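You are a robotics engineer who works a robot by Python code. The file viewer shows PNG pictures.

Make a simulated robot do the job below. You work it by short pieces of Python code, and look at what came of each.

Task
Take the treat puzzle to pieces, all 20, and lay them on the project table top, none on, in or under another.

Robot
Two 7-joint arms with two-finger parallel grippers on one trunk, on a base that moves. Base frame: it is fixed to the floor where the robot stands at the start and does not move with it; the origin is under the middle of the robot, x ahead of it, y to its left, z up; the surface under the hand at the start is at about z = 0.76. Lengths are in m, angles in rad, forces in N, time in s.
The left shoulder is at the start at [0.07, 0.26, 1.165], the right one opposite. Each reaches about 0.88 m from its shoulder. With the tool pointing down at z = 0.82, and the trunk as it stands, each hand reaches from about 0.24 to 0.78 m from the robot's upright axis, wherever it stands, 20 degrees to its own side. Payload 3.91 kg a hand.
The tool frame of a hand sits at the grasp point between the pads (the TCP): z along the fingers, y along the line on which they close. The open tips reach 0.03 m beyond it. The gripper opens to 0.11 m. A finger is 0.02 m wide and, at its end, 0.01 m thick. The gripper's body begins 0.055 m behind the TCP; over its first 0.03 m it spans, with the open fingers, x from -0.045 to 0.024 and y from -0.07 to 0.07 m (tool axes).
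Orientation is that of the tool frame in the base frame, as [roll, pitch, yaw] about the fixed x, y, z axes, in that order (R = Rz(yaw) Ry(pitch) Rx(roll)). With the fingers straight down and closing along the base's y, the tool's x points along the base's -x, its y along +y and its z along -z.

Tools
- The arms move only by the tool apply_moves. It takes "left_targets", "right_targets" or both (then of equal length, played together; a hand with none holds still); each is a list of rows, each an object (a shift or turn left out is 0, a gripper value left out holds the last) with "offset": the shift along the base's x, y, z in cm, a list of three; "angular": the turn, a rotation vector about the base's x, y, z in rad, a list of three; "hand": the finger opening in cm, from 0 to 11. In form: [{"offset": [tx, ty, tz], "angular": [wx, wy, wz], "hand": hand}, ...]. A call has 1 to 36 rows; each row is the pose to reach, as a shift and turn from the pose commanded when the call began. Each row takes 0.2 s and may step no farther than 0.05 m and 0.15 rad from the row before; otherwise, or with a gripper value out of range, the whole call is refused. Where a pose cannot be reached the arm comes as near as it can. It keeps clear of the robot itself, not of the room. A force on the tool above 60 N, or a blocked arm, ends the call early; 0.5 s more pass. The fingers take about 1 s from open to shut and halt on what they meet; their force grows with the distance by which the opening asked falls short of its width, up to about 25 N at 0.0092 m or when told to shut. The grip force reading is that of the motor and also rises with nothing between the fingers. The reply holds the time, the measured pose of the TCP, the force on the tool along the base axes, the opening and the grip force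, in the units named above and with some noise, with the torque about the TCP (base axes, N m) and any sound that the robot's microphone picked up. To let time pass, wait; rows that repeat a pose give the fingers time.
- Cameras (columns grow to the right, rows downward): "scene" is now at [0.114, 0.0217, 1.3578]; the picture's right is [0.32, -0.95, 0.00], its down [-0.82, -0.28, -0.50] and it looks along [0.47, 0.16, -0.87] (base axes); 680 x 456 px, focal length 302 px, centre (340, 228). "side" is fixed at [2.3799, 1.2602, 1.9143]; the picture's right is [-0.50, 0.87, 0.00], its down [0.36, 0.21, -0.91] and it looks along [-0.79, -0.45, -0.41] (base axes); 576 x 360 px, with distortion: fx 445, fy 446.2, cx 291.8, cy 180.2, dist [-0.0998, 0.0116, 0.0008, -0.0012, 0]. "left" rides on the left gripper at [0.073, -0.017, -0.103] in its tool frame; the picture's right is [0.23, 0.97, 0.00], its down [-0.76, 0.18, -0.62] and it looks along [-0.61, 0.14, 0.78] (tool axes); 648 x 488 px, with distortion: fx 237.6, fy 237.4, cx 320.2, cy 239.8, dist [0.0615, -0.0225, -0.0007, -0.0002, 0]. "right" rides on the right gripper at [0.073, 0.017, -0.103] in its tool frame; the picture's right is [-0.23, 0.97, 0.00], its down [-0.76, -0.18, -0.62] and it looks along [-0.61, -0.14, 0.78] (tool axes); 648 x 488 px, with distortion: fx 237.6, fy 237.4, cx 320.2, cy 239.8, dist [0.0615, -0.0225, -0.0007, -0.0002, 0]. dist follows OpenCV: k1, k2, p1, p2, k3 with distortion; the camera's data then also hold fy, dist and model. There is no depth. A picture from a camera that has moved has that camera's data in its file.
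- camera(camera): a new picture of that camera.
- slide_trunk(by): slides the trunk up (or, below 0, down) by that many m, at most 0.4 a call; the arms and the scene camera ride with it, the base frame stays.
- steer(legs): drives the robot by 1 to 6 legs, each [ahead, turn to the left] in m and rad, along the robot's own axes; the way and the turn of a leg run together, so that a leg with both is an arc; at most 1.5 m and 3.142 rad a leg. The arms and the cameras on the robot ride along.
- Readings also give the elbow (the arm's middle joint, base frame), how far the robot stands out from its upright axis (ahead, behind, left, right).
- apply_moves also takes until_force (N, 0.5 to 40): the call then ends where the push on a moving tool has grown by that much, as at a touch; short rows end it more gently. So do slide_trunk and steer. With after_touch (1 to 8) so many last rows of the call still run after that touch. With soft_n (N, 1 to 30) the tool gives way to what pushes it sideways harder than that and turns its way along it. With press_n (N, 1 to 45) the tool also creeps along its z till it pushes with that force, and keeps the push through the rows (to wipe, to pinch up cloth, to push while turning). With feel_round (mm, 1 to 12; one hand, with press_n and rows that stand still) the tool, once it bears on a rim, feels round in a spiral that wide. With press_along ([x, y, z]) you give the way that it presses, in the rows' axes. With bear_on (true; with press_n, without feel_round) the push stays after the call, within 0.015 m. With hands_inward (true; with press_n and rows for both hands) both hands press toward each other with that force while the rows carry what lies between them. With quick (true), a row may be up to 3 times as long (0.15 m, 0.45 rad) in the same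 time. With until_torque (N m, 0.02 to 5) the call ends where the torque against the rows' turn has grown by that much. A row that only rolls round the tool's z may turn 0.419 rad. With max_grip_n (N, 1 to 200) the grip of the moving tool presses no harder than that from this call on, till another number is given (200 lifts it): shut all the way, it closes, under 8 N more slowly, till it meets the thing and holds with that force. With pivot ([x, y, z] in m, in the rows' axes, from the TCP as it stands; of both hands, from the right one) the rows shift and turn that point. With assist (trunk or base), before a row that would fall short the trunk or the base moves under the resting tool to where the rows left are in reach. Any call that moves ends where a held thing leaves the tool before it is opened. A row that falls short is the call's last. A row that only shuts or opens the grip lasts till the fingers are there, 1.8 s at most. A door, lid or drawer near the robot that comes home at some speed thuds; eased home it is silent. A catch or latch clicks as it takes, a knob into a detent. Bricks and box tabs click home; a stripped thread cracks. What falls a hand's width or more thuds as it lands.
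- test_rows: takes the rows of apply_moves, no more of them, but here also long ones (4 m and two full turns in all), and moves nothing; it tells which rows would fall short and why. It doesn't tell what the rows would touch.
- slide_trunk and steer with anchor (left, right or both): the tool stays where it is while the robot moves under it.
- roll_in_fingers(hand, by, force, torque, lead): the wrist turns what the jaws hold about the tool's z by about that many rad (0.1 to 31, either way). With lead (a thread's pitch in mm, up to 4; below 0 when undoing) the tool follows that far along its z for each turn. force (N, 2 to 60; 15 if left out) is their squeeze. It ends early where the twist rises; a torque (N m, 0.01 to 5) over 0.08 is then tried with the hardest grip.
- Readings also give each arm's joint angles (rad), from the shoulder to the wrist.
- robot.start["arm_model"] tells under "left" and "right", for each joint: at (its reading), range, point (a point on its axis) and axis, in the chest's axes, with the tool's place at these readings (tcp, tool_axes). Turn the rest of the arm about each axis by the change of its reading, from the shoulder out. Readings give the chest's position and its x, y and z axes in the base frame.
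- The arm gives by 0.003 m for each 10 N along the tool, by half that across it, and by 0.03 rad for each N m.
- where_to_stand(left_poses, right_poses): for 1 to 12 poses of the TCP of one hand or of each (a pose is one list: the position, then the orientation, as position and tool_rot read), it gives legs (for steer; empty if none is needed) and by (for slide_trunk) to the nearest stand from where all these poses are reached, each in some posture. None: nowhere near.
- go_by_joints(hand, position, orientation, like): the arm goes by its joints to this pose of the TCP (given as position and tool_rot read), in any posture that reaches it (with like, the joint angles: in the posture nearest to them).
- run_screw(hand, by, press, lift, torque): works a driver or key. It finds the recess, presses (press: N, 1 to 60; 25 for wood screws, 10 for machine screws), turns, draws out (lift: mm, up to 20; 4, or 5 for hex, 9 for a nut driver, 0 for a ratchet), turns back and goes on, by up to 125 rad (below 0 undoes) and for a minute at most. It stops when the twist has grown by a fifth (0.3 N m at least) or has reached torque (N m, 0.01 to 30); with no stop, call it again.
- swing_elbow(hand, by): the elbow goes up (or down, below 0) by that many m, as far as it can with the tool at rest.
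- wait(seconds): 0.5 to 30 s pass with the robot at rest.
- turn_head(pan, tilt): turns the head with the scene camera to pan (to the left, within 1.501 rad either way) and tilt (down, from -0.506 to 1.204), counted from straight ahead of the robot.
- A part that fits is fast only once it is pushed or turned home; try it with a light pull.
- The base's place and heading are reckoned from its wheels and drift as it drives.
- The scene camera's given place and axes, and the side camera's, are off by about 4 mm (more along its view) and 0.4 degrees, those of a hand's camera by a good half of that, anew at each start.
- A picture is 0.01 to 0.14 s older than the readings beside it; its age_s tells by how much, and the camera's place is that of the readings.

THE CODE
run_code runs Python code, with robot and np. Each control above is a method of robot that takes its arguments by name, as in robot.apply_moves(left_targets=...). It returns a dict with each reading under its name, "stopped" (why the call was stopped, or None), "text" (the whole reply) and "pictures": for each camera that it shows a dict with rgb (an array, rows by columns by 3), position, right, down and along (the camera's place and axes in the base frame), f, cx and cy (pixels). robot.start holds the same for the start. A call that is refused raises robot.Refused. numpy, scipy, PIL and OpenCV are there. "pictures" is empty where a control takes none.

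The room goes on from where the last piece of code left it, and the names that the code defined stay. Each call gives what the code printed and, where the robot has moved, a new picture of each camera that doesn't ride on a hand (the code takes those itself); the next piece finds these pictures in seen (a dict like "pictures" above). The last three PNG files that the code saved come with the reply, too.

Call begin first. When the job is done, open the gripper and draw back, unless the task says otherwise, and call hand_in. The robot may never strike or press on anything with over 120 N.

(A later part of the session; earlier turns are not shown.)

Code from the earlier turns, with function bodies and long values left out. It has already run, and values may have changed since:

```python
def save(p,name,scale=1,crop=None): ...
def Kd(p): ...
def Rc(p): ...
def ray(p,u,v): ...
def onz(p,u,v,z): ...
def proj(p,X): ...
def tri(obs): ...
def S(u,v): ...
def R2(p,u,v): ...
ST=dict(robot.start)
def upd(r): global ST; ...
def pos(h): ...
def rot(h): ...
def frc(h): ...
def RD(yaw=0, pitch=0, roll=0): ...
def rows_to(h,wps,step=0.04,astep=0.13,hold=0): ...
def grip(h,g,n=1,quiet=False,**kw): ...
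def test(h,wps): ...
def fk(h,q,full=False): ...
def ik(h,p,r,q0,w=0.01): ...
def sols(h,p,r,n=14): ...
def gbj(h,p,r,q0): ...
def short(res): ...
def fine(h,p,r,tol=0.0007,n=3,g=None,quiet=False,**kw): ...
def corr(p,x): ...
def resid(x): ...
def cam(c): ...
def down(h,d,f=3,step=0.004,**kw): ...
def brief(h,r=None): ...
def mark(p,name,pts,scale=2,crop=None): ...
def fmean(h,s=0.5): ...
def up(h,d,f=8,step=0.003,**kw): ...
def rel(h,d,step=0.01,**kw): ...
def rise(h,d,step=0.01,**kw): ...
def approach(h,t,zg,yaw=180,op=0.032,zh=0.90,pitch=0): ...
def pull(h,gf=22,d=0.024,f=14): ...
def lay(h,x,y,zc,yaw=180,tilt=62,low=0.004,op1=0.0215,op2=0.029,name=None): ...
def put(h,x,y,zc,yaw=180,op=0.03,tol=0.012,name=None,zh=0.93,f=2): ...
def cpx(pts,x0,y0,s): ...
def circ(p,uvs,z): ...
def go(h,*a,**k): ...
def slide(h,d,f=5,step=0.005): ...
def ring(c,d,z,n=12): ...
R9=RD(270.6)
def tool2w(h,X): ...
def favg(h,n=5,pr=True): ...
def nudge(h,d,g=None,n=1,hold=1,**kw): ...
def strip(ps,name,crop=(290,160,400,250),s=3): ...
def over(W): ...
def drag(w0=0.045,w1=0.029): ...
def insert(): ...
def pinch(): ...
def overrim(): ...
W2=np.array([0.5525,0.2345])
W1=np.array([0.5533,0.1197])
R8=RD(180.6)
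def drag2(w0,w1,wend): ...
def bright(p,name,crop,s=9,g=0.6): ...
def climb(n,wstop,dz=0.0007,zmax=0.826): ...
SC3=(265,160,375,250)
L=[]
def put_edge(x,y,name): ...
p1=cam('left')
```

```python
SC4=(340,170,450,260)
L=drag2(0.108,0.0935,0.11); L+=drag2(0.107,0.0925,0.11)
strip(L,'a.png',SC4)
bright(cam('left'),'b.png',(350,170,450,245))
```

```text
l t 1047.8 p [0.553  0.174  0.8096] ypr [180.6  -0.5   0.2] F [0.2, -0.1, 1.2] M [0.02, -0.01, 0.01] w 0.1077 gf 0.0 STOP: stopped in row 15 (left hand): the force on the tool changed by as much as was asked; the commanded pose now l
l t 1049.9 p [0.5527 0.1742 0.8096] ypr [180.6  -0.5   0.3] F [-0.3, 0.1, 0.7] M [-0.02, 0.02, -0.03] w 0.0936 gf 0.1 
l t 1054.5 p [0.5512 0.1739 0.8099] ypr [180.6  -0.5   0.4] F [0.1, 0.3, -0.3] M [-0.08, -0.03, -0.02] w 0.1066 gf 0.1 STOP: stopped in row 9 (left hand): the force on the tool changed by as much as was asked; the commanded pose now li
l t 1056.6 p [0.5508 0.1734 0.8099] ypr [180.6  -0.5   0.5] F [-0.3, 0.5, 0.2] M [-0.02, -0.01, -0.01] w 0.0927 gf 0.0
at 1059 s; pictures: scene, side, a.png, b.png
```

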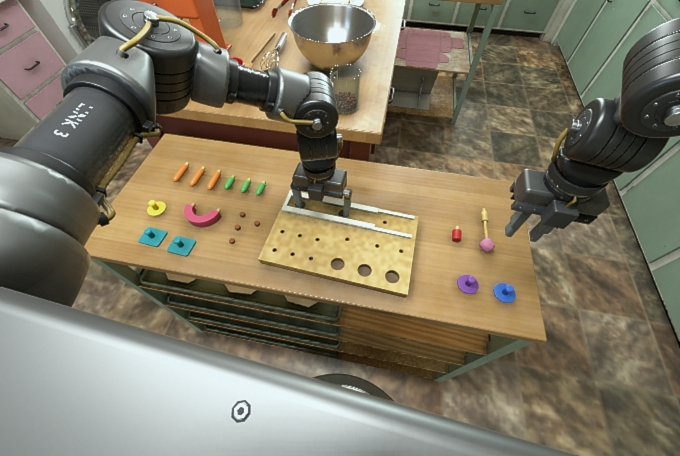

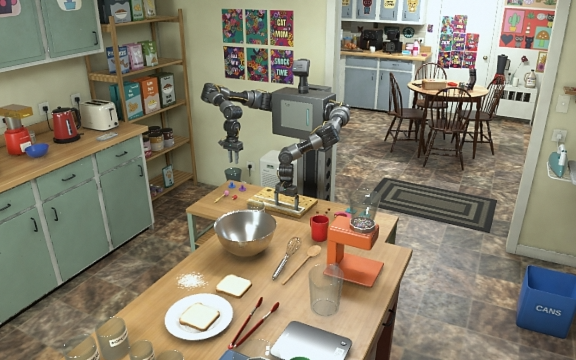

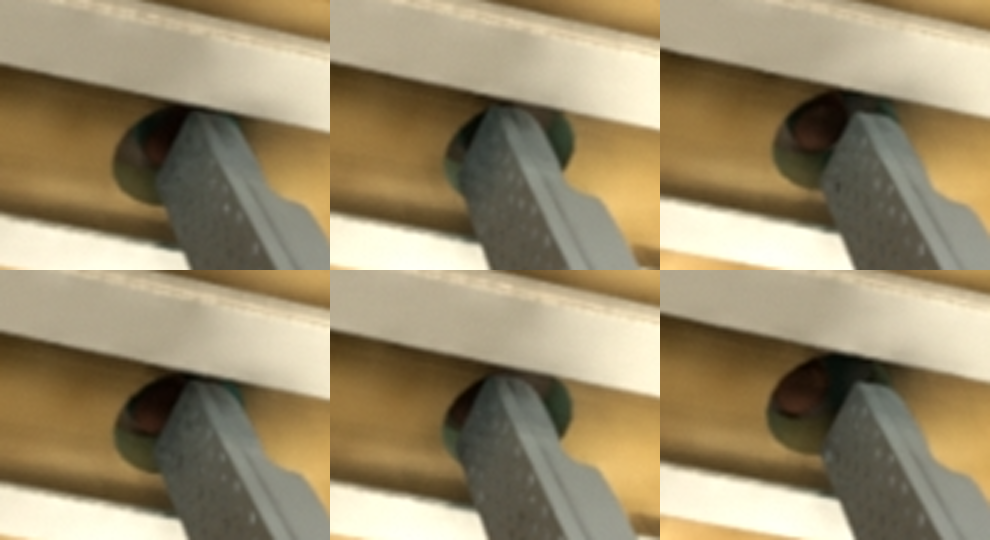

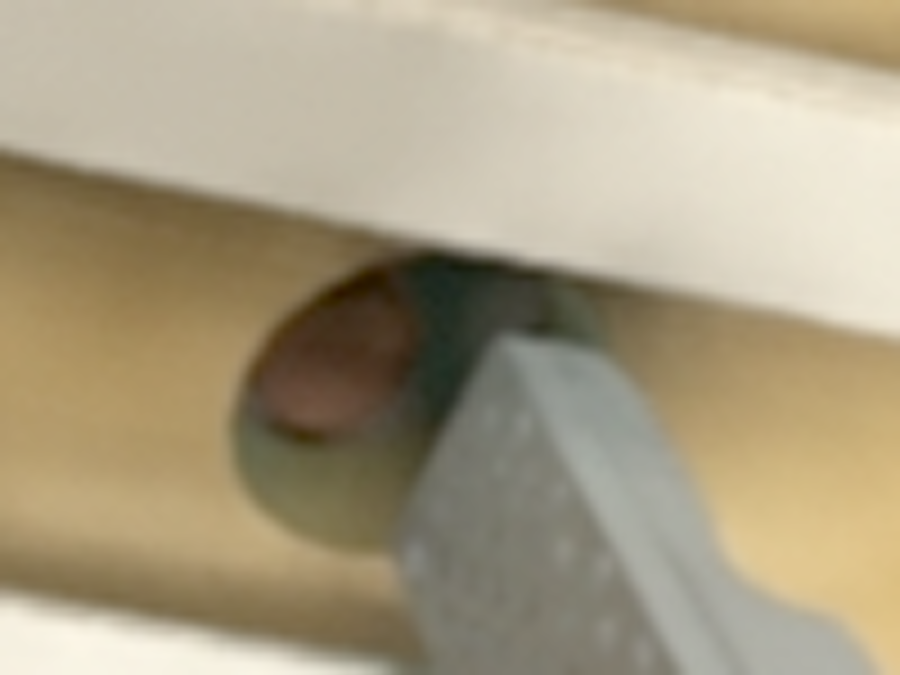

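```python
print(pos('left'))
nudge('left',[0.5527-pos('left')[0],0.1707-pos('left')[1],0],g=0.1055,n=3,hold=3); brief('left'); L=[cam('left')]
for k in range(4):
    res=down('left',pos('left')[2]-0.796,2.3,0.001); L.append(cam('left')); z=pos('left')[2]
    if z<0.802: break
    if z>0.812: nudge('left',[0,0,0.0015]); nudge('left',[0,0.0012,0])
    elif z>0.807: nudge('left',[0,0,0.001]); nudge('left',[0,-0.001,0])
if pos('left')[2]<0.802:
    grip('left',0.0,n=2,max_grip_n=3,quiet=True); f,m=favg('left',2)
    L.append(cam('left'))
strip(L,'a.png',SC4)
```

```text
[0.5526 0.1742 0.8163]
l t 1060.6 p [0.5521 0.1713 0.8149] ypr [180.6  -0.5   0.5] F [0.0, -0.4, 0.3] M [0.0, 0.0, 0.02] w 0.1057 gf 0.0 
l t 1065.0 p [0.5513 0.1709 0.7998] ypr [180.6  -0.5   0.4] F [0.0, 0.0, 0.6] M [0.03, 0.0, -0.02] w 0.1057 gf 0.1 STOP: stopped in row 19 (left hand): the force on the tool changed by as much as was asked; the commanded pose now l
  avg F [ 0.6  -2.5   0.65] M [-0.04 -0.02 -0.05] p [0.5515 0.1704 0.7998] w 0.0998 gf 3.8
at 1072 s; pictures: scene, side, a.png
```

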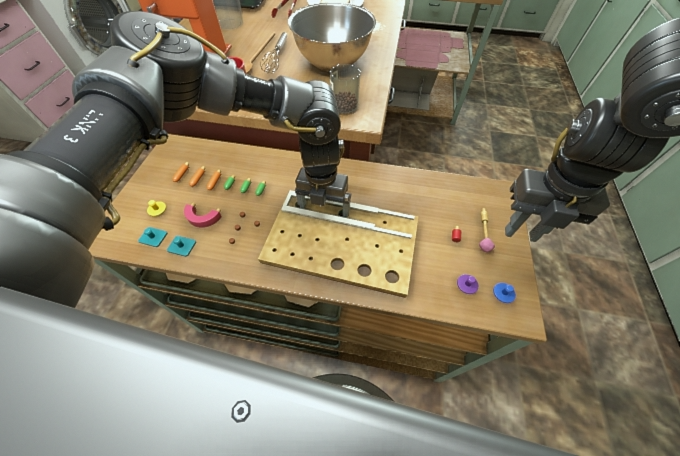

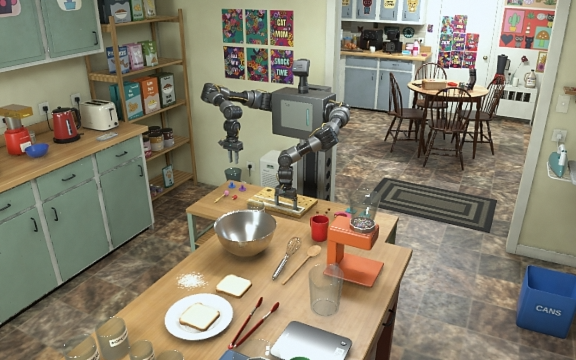

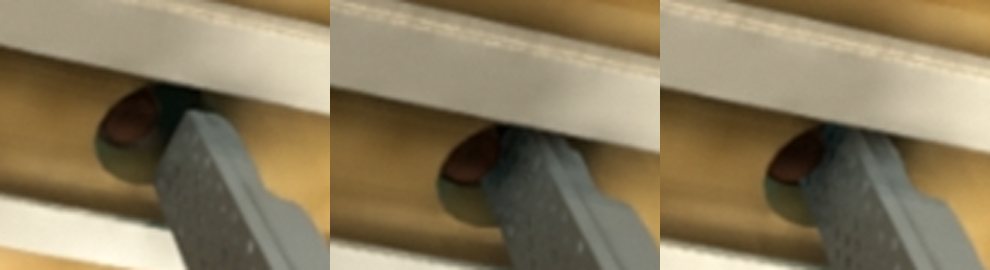

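```python
L=[]
for i in range(3):
    nudge('left',[0,0,0.0036],n=4,hold=1); brief('left'); L.append(cam('left'))
def climb2(n,wstop,dz=0.0007,dy=0.0002,zmax=0.83):
    L=[]
    for i in range(n):
        nudge('left',[0,dy,dz],hold=2); brief('left'); L.append(cam('left'))
        if ST['left_grip_width']<wstop or pos('left')[2]>zmax: break
    return L
L+=climb2(6,0.085,dz=0.001,dy=0.0)
strip(L,'a.png',SC4)
```

```text
l t 1074.9 p [0.552  0.1712 0.8015] ypr [180.5  -0.6   0.4] F [0.2, -1.1, -3.1] M [-0.05, -0.04, -0.02] w 0.0998 gf 4.0 
l t 1076.5 p [0.5515 0.1695 0.808 ] ypr [180.5  -0.5   0.7] F [-0.1, 0.1, -1.7] M [-0.06, -0.02, -0.03] w 0.101 gf 3.7 
l t 1077.9 p [0.5528 0.1695 0.8096] ypr [180.3  -0.5   0.7] F [-0.2, -2.1, -1.5] M [-0.13, -0.04, -0.07] w 0.101 gf 3.4 
l t 1078.8 p [0.5528 0.1702 0.8135] ypr [180.5  -0.4   0.7] F [0.8, -2.6, 0.3] M [-0.15, 0.01, -0.03] w 0.1009 gf 3.6 
l t 1079.9 p [0.552  0.1708 0.8147] ypr [180.5  -0.4   0.7] F [-0.4, -1.8, 1.9] M [-0.12, 0.01, -0.02] w 0.1008 gf 3.3 
l t 1080.8 p [0.5521 0.1708 0.815 ] ypr [180.5  -0.4   0.7] F [-0.5, -2.5, 0.6] M [-0.15, 0.01, -0.06] w 0.1008 gf 2.8 
l t 1082.6 p [0.552  0.1738 0.8147] ypr [180.6  -0.6  -0.3] F [0.1, 5.2, -0.8] M [0.14, -0.01, -0.04] w 0.0914 gf 2.4 
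l t 1084.5 p [0.5533 0.172  0.8162] ypr [180.7  -0.4   0.4] F [0.2, 0.3, 0.0] M [-0.05, 0.0, -0.02] w 0.0782 gf 0.0
at 1085 s; pictures: scene, side, a.png
```

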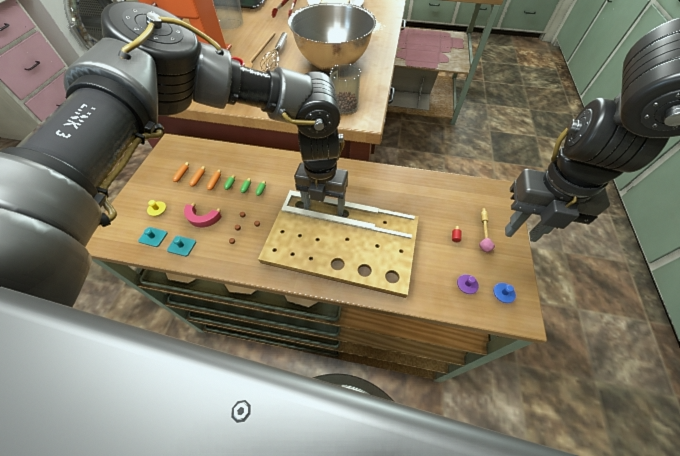

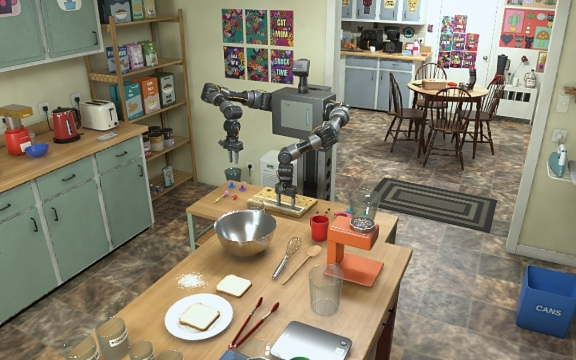

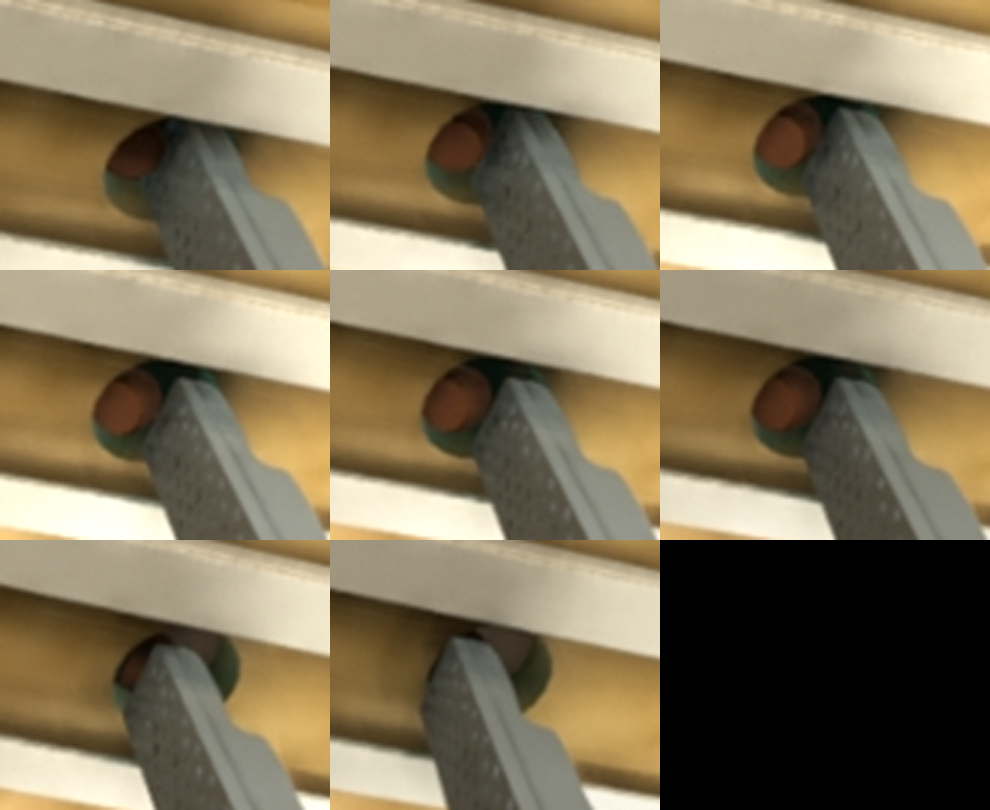

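```python
nudge('left',[0,0,0.003],g=0.11,n=2,hold=4); brief('left')
bright(cam('left'),'a.png',(350,170,450,245))
nudge('left',[-0.02,-0.035,0.015],n=4,hold=2)
p1=cam('left'); u,v=proj(p1,[W1[0],W1[1],0.78])[0].astype(int); bright(p1,'b.png',(u-45,v-40,u+45,v+35))
nudge('left',[0.02,0.035,0.0],n=4,hold=2); brief('left')
```

```text
l t 1088.1 p [0.5525 0.1716 0.8192] ypr [180.7  -0.3   0.3] F [-0.1, 0.0, -0.1] M [0.04, 0.01, -0.01] w 0.11 gf 0.1 
l t 1090.8 p [0.5521 0.1712 0.8337] ypr [180.7  -0.3   0.3] F [1.0, 0.4, -0.1] M [-0.03, -0.01, 0.02] w 0.11 gf 0.0
at 1091 s; pictures: scene, side, a.png, b.png
```

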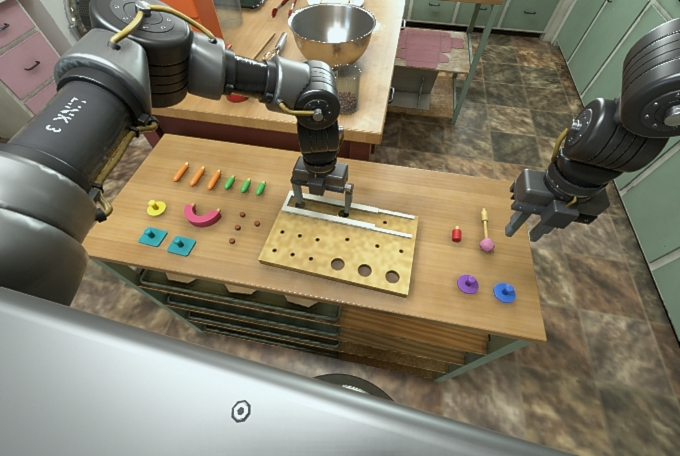

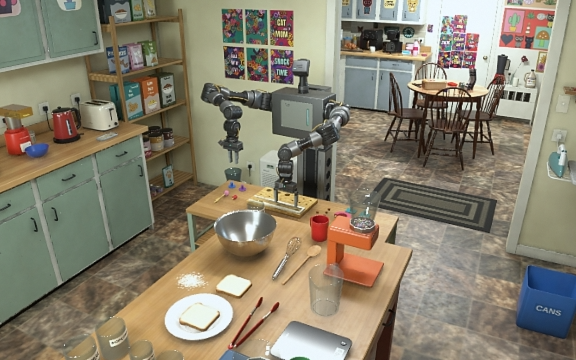

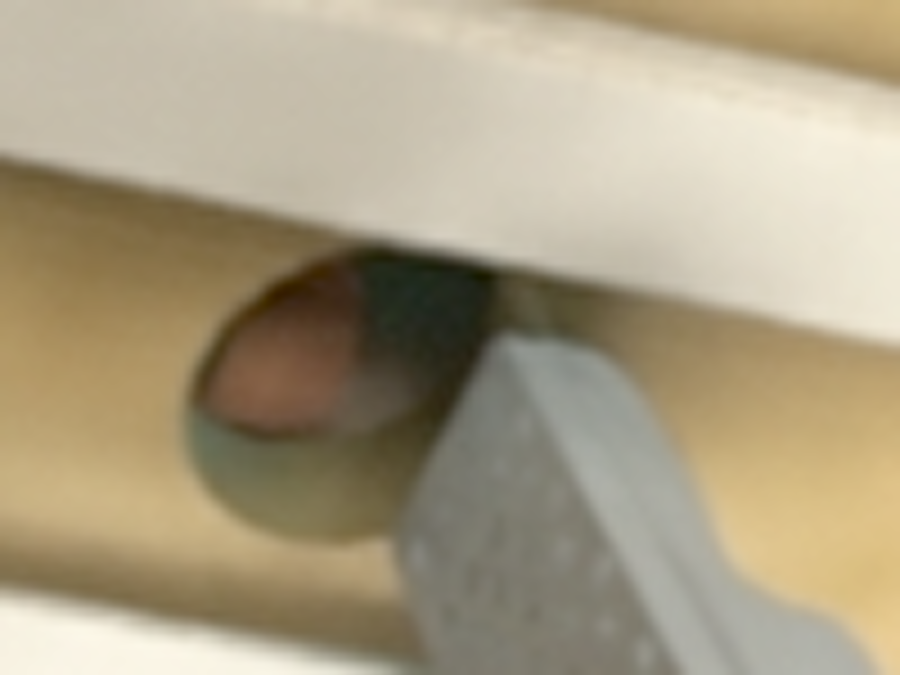

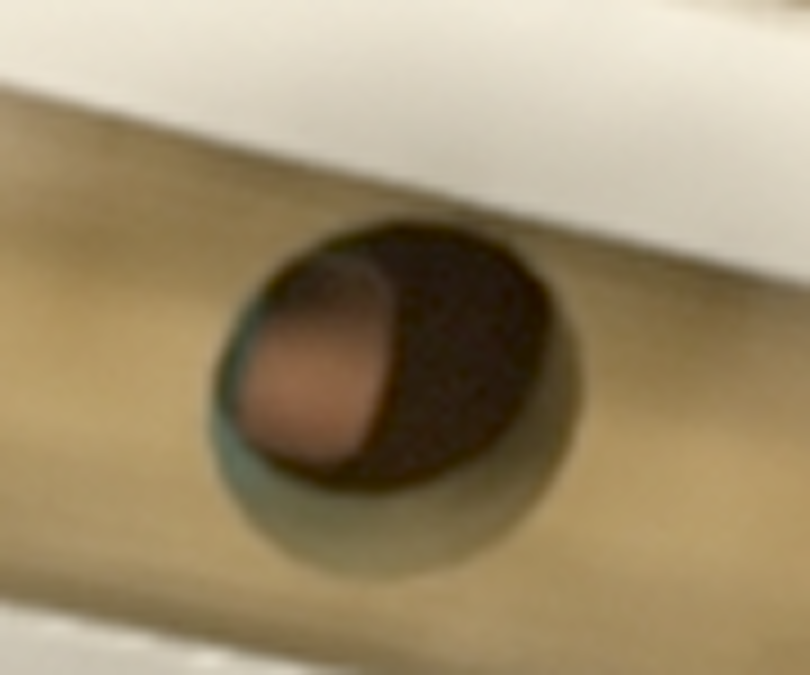

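```python
fine('left',[0.5525,0.1722,0.820],R8,n=2,g=0.1055)
res=down('left',pos('left')[2]-0.796,2.3,0.001); L=[cam('left')]
assert pos('left')[2]<0.802
grip('left',0.0,n=2,max_grip_n=3,quiet=True); f,m=favg('left',2)
if f[1]>1: nudge('left',[0,0.0006,0]); favg('left',2)
L.append(cam('left'))
for i in range(4):
    nudge('left',[0,0,0.003],n=3,hold=1); brief('left')
L.append(cam('left'))
L+=climb2(6,0.08,dz=0.0008,dy=0.0001)
strip(L,'a.png',SC4)
```

```text
l t 1093.0 p [0.5521 0.1715 0.819 ] ypr [180.7  -0.1  -0.2] F [-0.7, 0.5, 1.5] M [-0.03, 0.0, 0.03] w 0.1061 gf 0.0 
l t 1097.9 p [0.5517 0.1705 0.8004] ypr [180.7  -0.1  -0.2] F [-0.1, 0.4, 1.8] M [-0.01, 0.0, 0.01] w 0.106 gf 0.1 STOP: stopped in row 22 (left hand): the force on the tool changed by as much as was asked; the commanded pose now l
  avg F [-0.6   2.45  0.75] M [ 0.02   0.025 -0.02 ] p [0.5533 0.1712 0.8001] w 0.0959 gf 3.8
  avg F [-0.55  1.    0.2 ] M [0.025 0.02  0.03 ] p [0.5533 0.1713 0.8001] w 0.0958 gf 3.3
l t 1107.6 p [0.5522 0.1723 0.8027] ypr [180.6  -0.2   0.1] F [1.6, 0.4, -2.6] M [-0.04, -0.03, -0.03] w 0.0958 gf 3.6 
l t 1108.6 p [0.5528 0.1721 0.8047] ypr [180.6  -0.2   0.1] F [-0.5, -0.2, -2.6] M [-0.05, -0.03, -0.01] w 0.0958 gf 3.4 
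l t 1109.7 p [0.5531 0.1707 0.8086] ypr [180.6  -0.2   0.1] F [-0.6, 0.8, -1.9] M [-0.04, 0.0, -0.02] w 0.0958 gf 3.3 
l t 1110.6 p [0.5521 0.1718 0.8097] ypr [180.6  -0.2   0.1] F [0.8, 1.2, -2.5] M [0.01, -0.03, -0.05] w 0.0961 gf 3.2 
l t 1111.5 p [0.5511 0.1728 0.8125] ypr [180.6  -0.2   0.1] F [0.3, 0.0, -2.0] M [-0.02, 0.0, -0.06] w 0.0961 gf 3.5 
l t 1112.5 p [0.5524 0.1709 0.8142] ypr [180.6  -0.2  -0. ] F [-0.7, 0.7, 0.5] M [0.01, -0.01, -0.03] w 0.0962 gf 4.2 
l t 1113.4 p [0.5525 0.1708 0.814 ] ypr [180.6  -0.2  -0. ] F [-0.7, 0.8, -0.2] M [-0.01, -0.01, -0.07] w 0.0962 gf 3.8 
l t 1115.1 p [0.5538 0.1709 0.8158] ypr [180.6  -0.3   0.4] F [1.8, -3.1, 0.1] M [-0.12, 0.04, -0.01] w 0.0946 gf 1.6 
l t 1116.1 p [0.5537 0.1709 0.8158] ypr [180.6  -0.4   0.4] F [0.9, -2.9, 0.6] M [-0.14, 0.0, 0.0] w 0.0946 gf 1.3 
l t 1117.1 p [0.5537 0.171  0.8158] ypr [180.6  -0.4   0.4] F [0.3, -2.1, -0.3] M [-0.14, -0.01, 0.0] w 0.0946 gf 1.9
at 1117 s; pictures: scene, side, a.png
```

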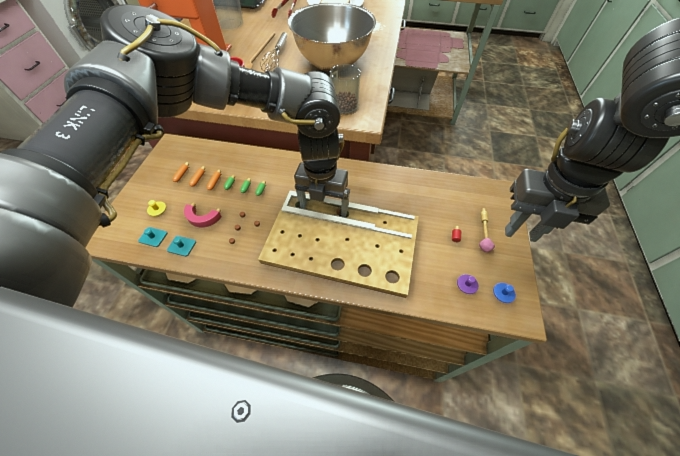

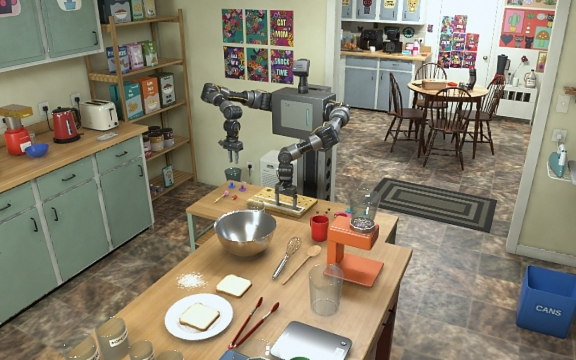

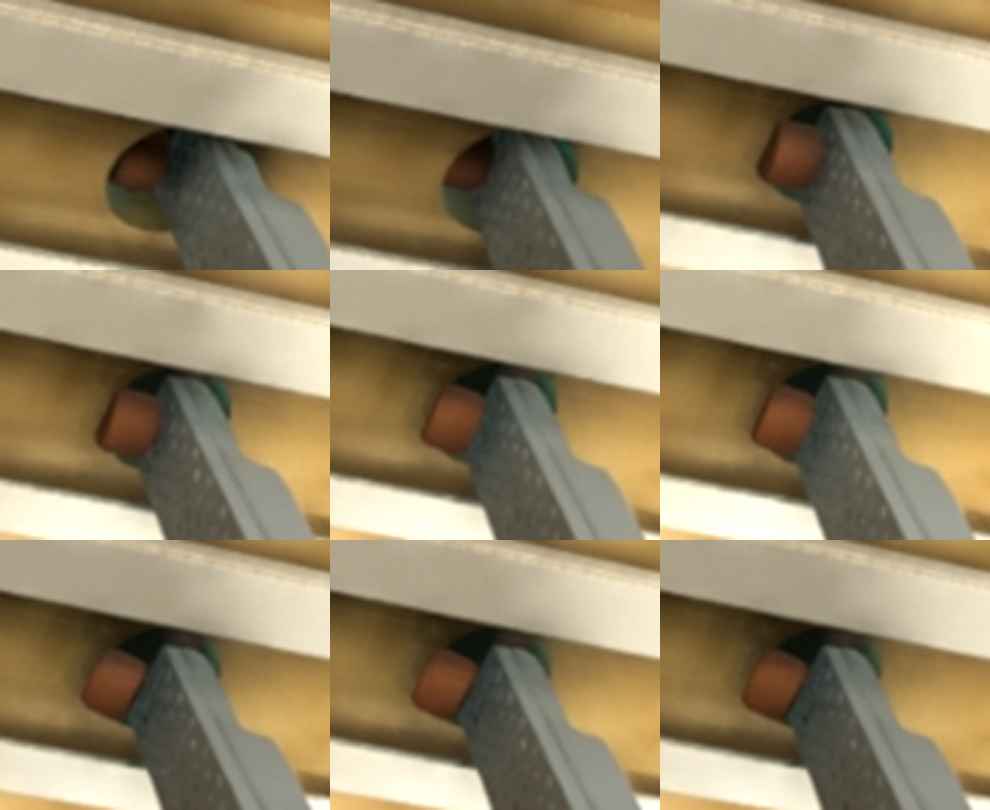

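```python
L=climb2(13,0.075,dz=0.0007,dy=0.0003,zmax=0.827)
upd(robot.wait(seconds=0.5)); brief('left'); L.append(cam('left'))
strip(L[-9:],'a.png',(320,170,440,260))
```

```text
l t 1120.2 p [0.5522 0.172  0.817 ] ypr [180.5  -0.4   0.4] F [-0.6, -2.1, 0.5] M [-0.08, -0.03, 0.01] w 0.0945 gf 1.0 
l t 1121.3 p [0.5514 0.1723 0.8189] ypr [180.6  -0.4   0.1] F [0.1, -2.3, 2.0] M [-0.14, -0.01, 0.04] w 0.0937 gf 1.2 
l t 1122.3 p [0.5513 0.1725 0.8193] ypr [180.6  -0.4   0.1] F [0.5, -1.6, 1.1] M [-0.16, -0.06, 0.0] w 0.0936 gf 1.0 
l t 1124.2 p [0.5518 0.1732 0.8198] ypr [180.6  -0.5  -0.1] F [0.0, 0.1, 0.0] M [0.04, 0.0, -0.03] w 0.0751 gf 0.1 
l t 1125.6 p [0.552  0.1735 0.8198] ypr [180.7  -0.4   0.1] F [-0.4, -0.5, -0.7] M [0.03, -0.02, -0.03] w 0.0539 gf 0.1 
l t 1126.3 p [0.5516 0.1735 0.8196] ypr [180.7  -0.5   0.1] F [0.2, 0.6, -0.1] M [-0.01, -0.03, 0.03] w 0.0445 gf 0.6
at 1127 s; pictures: scene, side, a.png
```

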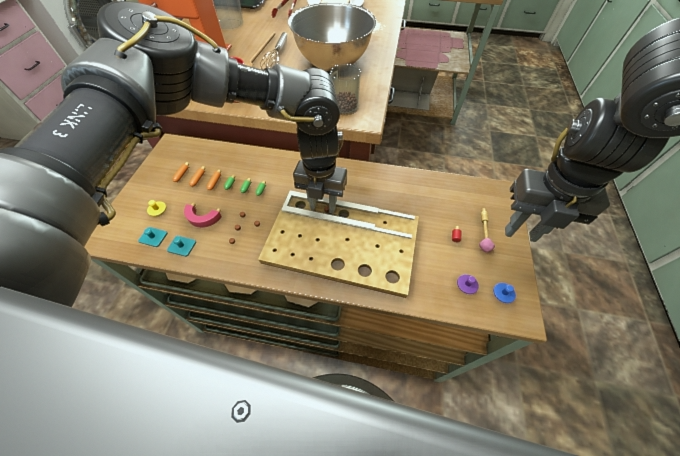

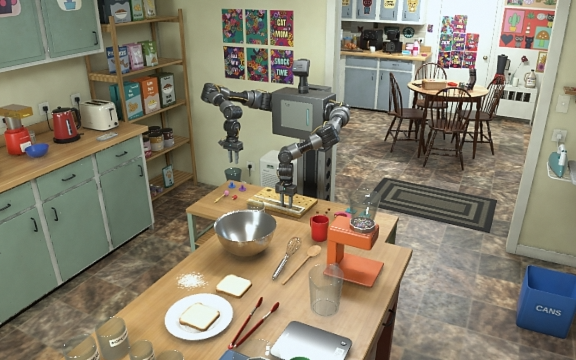

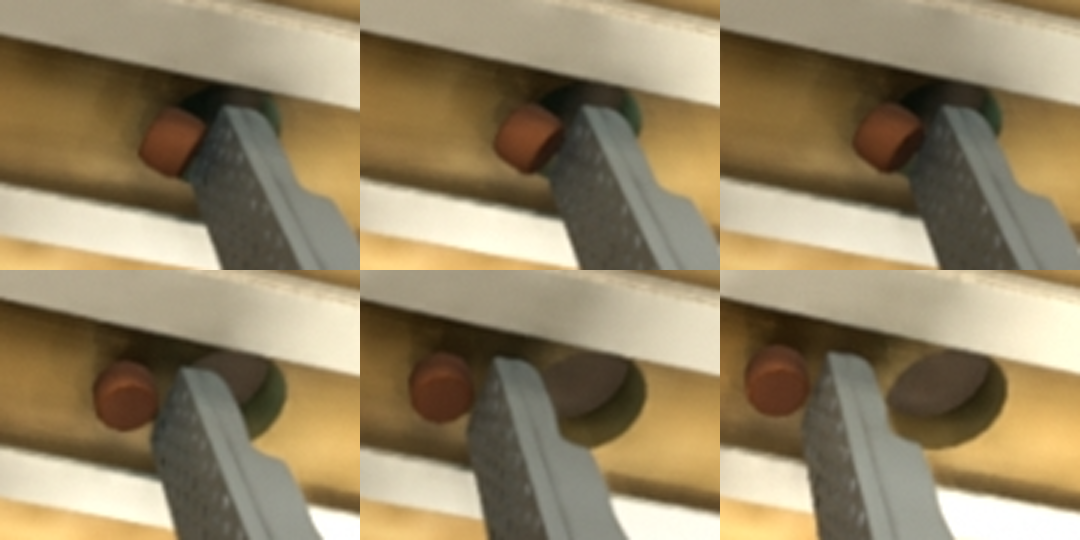

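```python
upd(robot.wait(seconds=2.0)); brief('left'); L=[cam('left')]
grip('left',0.021,n=2,quiet=True); nudge('left',[0,0,-(pos('left')[2]-0.8168)],n=2,hold=1)
grip('left',0.0,n=2,max_grip_n=7); upd(robot.wait(seconds=0.5)); L.append(cam('left'))
assert 0.009<ST['left_grip_width']<0.016
rise('left',0.02,0.005); L.append(cam('left')); rise('left',0.04,0.02)
strip(L,'a.png',SC3)
put('left',0.435,0.325,0.793,yaw=270.6,op=0.022,zh=0.88,name='b.png')
```

```text
l t 1130.4 p [0.5515 0.1736 0.8199] ypr [180.6  -0.3  -0. ] F [0.1, -0.7, -0.1] M [-0.01, 0.04, -0.03] w 0.0137 gf 3.6 
l t 1133.0 p [0.5513 0.1735 0.8194] ypr [180.6  -0.3  -0. ] F [-0.5, 0.2, -0.9] M [-0.04, 0.02, 0.01] w 0.0136 gf 5.2 
l t 1142.8 p [0.4352 0.324  0.7921] ypr [270.2   0.1  -0.1] F [-0.3, -0.2, 0.5] M [0.02, -0.01, 0.02] w 0.0136 gf 4.0 STOP: stopped in row 12 (left hand): the force on the tool changed by as much as was asked; the commanded pose now l
at 1146 s; pictures: scene, side, a.png, b.png
```

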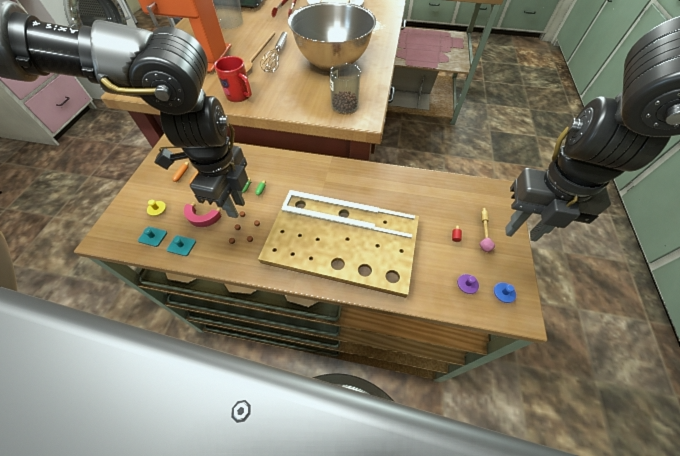

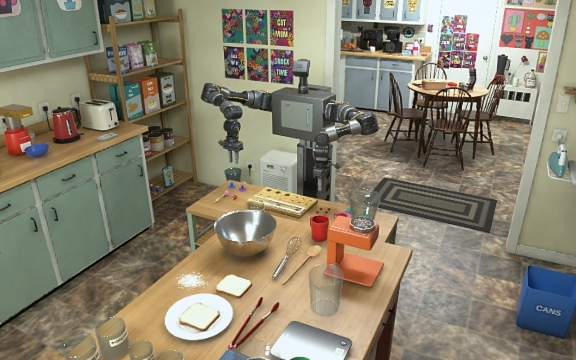

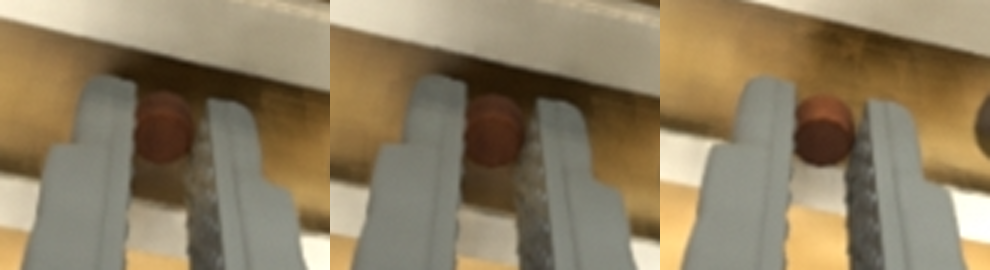

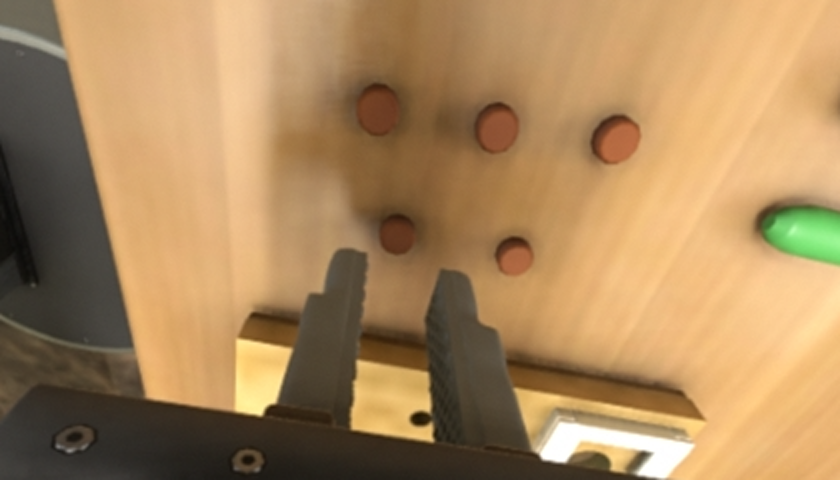

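```python
go('left',[0.44,0.46,0.97],RD(180,12),0.09,astep=0.12,hold=2); pa=cam('left'); save(pa,'a.png',2,(0,0,648,300))
go('left',[0.44,0.12,0.95],RD(180,12),hold=2); pb=cam('left'); save(pb,'b.png',2,(0,0,648,300))
go('left',[0.46,0.33,0.98],RD(180,0),hold=1,quiet=True)
go('right',[0.53,-0.20,0.92],RD(180,12),0.07,hold=2); pc=cam('right'); save(pc,'c.png',2,(0,0,648,300))
```

```text
l t 1150.0 p [0.4389 0.4608 0.9711] ypr [180.1  11.7   0.3] F [-0.4, -0.3, 0.2] M [-0.01, -0.01, 0.05] w 0.0898 gf 0.1 
l t 1152.9 p [0.4409 0.1193 0.9507] ypr [180.2  12.2  -0.4] F [0.3, -0.3, 0.2] M [0.03, 0.01, 0.01] w 0.0898 gf 0.0 
r t 1155.7 p [ 0.5313 -0.2     0.9212] ypr [179.9  11.9   0.2] F [0.4, 0.1, -0.1] M [-0.05, -0.01, 0.03] w 0.0708 gf 0.1
at 1156 s; pictures: scene, side, a.png, b.png, c.png
```

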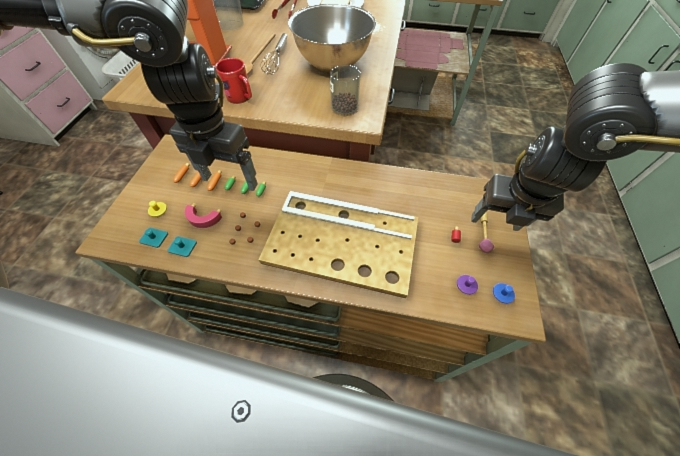

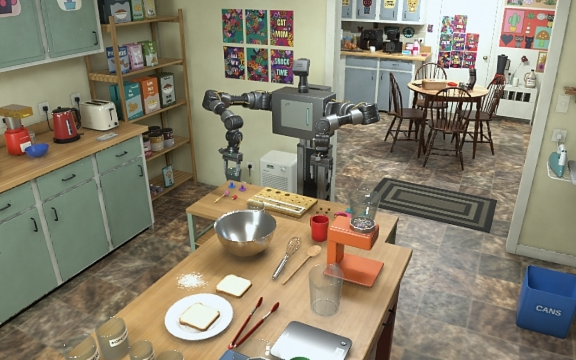

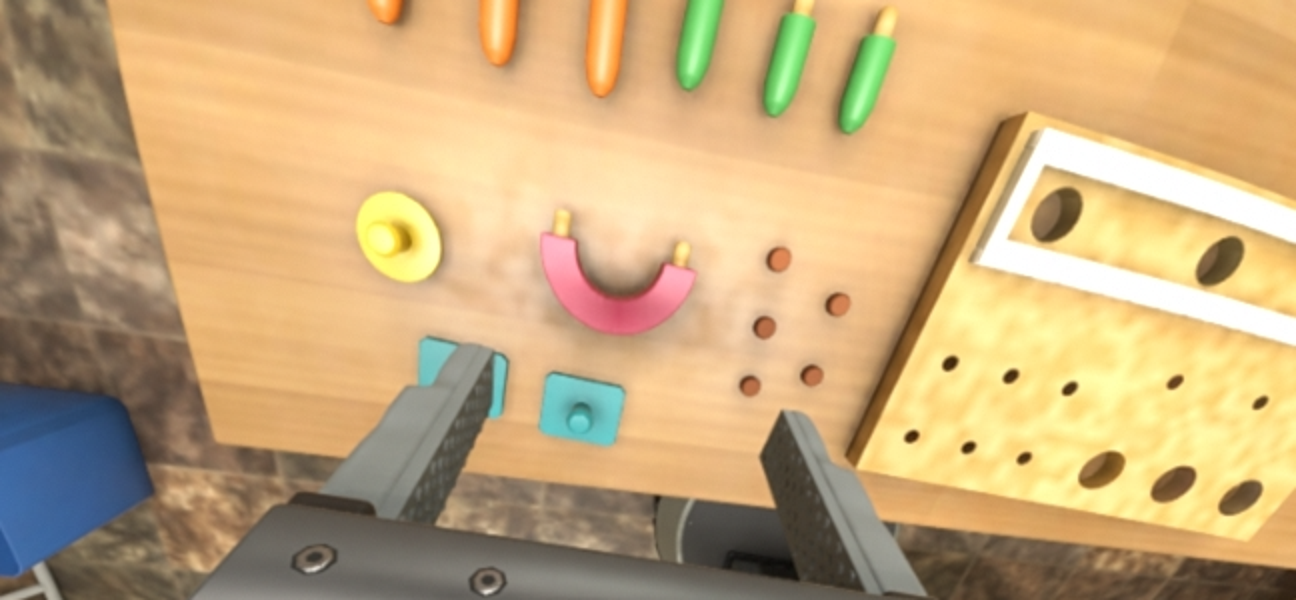

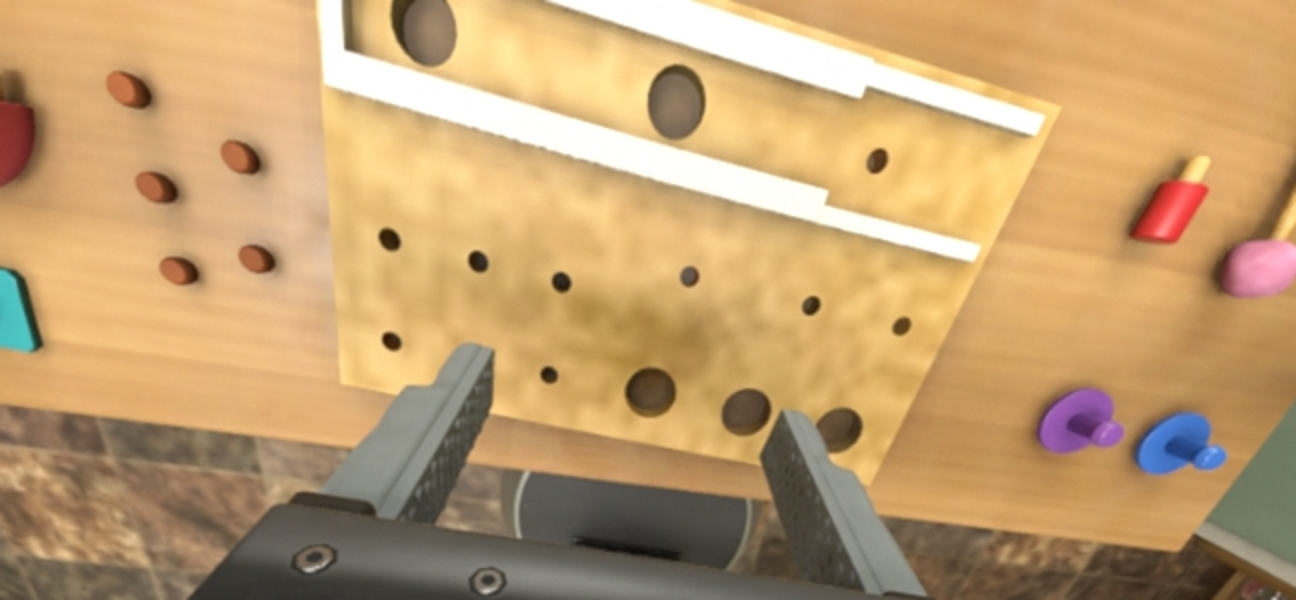

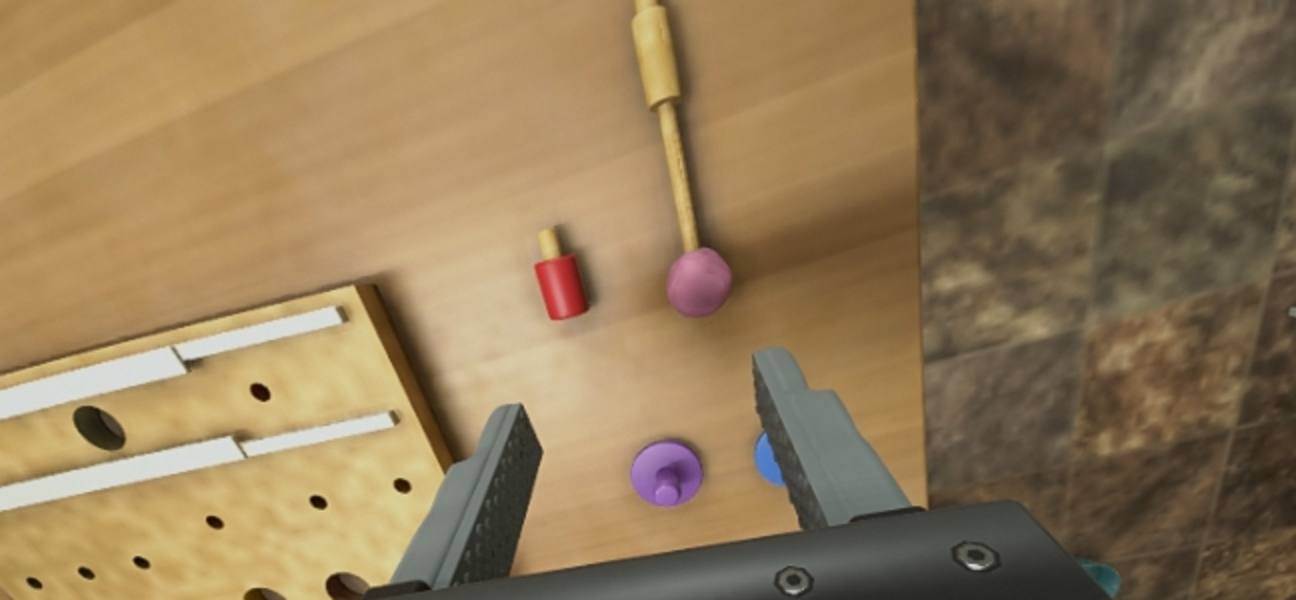

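```python
B=onz(pc,700/2,283/2,0.776); Ft=onz(pc,656/2,57/2,0.768); print(B,Ft)
ang=np.degrees(np.arctan2(Ft[1]-B[1],Ft[0]-B[0])); print(ang)
RW=RD(180+ang,30)
T=B-RW.apply([0,0,0.020]); print(T)
RH=RD(270,30); BH=np.array([0.48,-0.03,0.89]); TH=BH-RH.apply([0,0,0.020])
RL=RD(270,-20); FH=BH+[0,0.092,-0.008]; TL=FH-RL.apply([0,0,0.018])
test('right',[(T+[0,0,0.06],RW),(T,RW),(T+[0,0,0.11],RW),(TH,RH),(TH+[0,-0.03,0],RH)])
test('left',[(TL+[0,0.05,0.08],RL),(TL+[0,0,0.04],RL),(TL,RL)])
```

```text
[ 0.5567 -0.2304  0.776 ] [ 0.6466 -0.2263  0.768 ]
2.620128547038465
[ 0.5467 -0.2309  0.7933]
every row is in reach
every row is in reach
at 1156 s; pictures: scene, side
```

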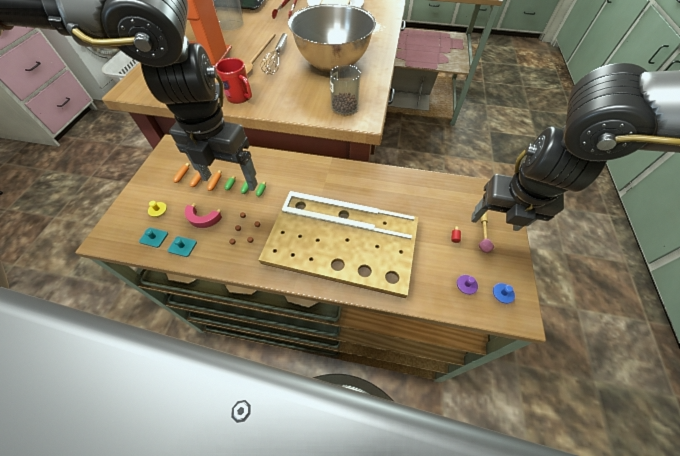

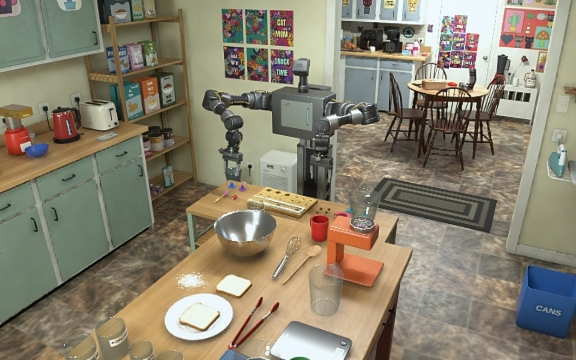

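```python
fine('right',T+[0,0,0.05],RW,n=1,g=0.05)
res=go('right',T+[0,0,0.0005],RW,step=0.005,until_force=3)
mark(cam('right'),'a.png',[B],2,(120,30,540,300))
grip('right',0.0,n=2,max_grip_n=25)
assert 0.026<ST['right_grip_width']<0.038
rise('right',0.03,0.005); rise('right',0.07,0.02)
go('right',TH,RH,step=0.025,astep=0.08,hold=2)
pr=cam('right'); mark(pr,'b.png',[BH,FH],2,(120,0,540,300))
```

```text
r t 1157.5 p [ 0.5466 -0.2294  0.8421] ypr [182.7  30.1   0.3] F [0.4, 0.4, 0.3] M [0.04, 0.02, -0.03] w 0.0503 gf 0.1 
r t 1160.1 p [ 0.5471 -0.2312  0.7942] ypr [182.2  30.   -0.3] F [-0.2, -0.5, 0.3] M [0.0, 0.02, -0.01] w 0.0503 gf 0.1 
r t 1161.2 p [ 0.5478 -0.2295  0.7934] ypr [182.2  30.   -0.2] F [0.6, -0.6, -0.4] M [-0.02, 0.01, -0.04] w 0.0321 gf 24.7 
r t 1168.7 p [ 0.4813 -0.0424  0.9078] ypr [270.3  29.7   0.3] F [-0.3, -0.5, -0.4] M [0.01, 0.01, 0.01] w 0.0321 gf 24.9
at 1169 s; pictures: scene, side, a.png, b.png
```

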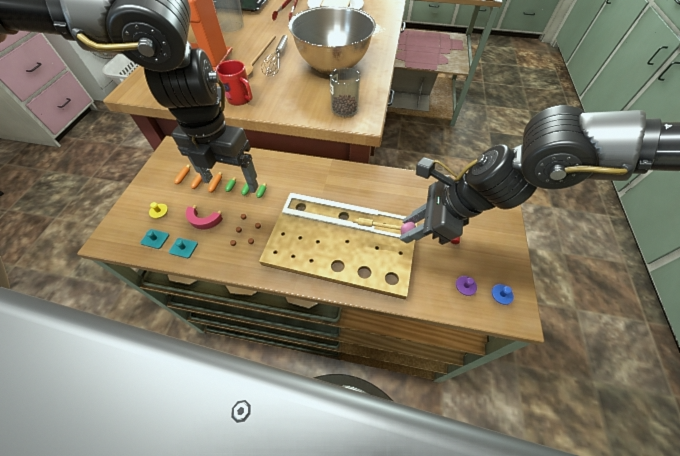

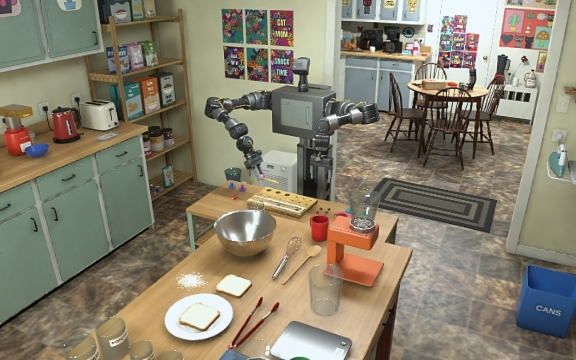

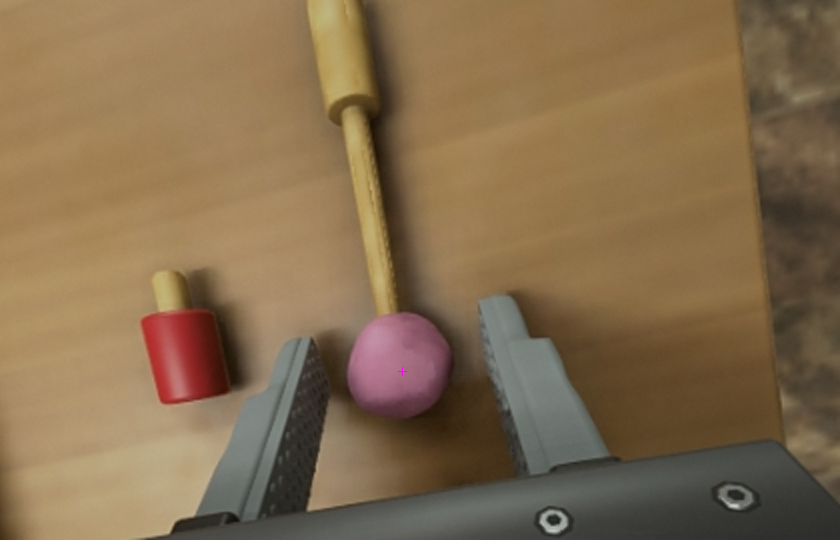

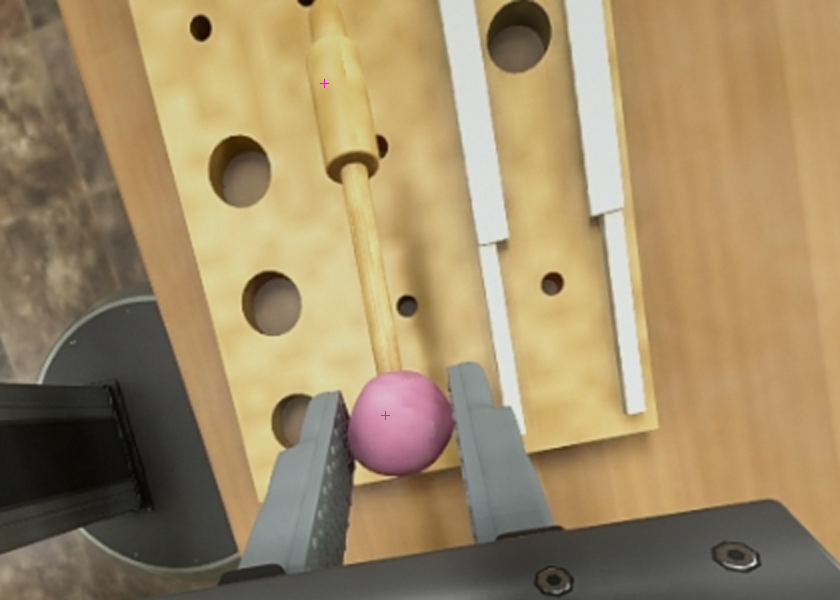

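```python
FH=onz(pr,120+339/2,100/2,0.882); print(FH)
TL=FH-RL.apply([0,0,0.018])
go('left',TL+[0,0.06,0.07],RL,0.04,astep=0.1,quiet=True)
fine('left',TL+[0,0.012,0.04],RL,n=1)
res=go('left',TL,RL,step=0.006,until_force=3)
pl=cam('left'); mark(pl,'a.png',[FH],2,(120,60,540,300))
```

```text
[0.4834 0.0569 0.882 ]
l t 1174.2 p [0.4817 0.0731 0.9394] ypr [270.2 -20.1   0.2] F [-0.4, 0.7, -0.5] M [0.02, 0.01, 0.03] w 0.0399 gf 0.0 
l t 1176.3 p [0.4863 0.0613 0.8979] ypr [269.7 -19.6  -0. ] F [-0.2, 1.2, -0.6] M [-0.02, -0.01, -0.02] w 0.0399 gf 0.0
at 1176 s; pictures: scene, side, a.png
```

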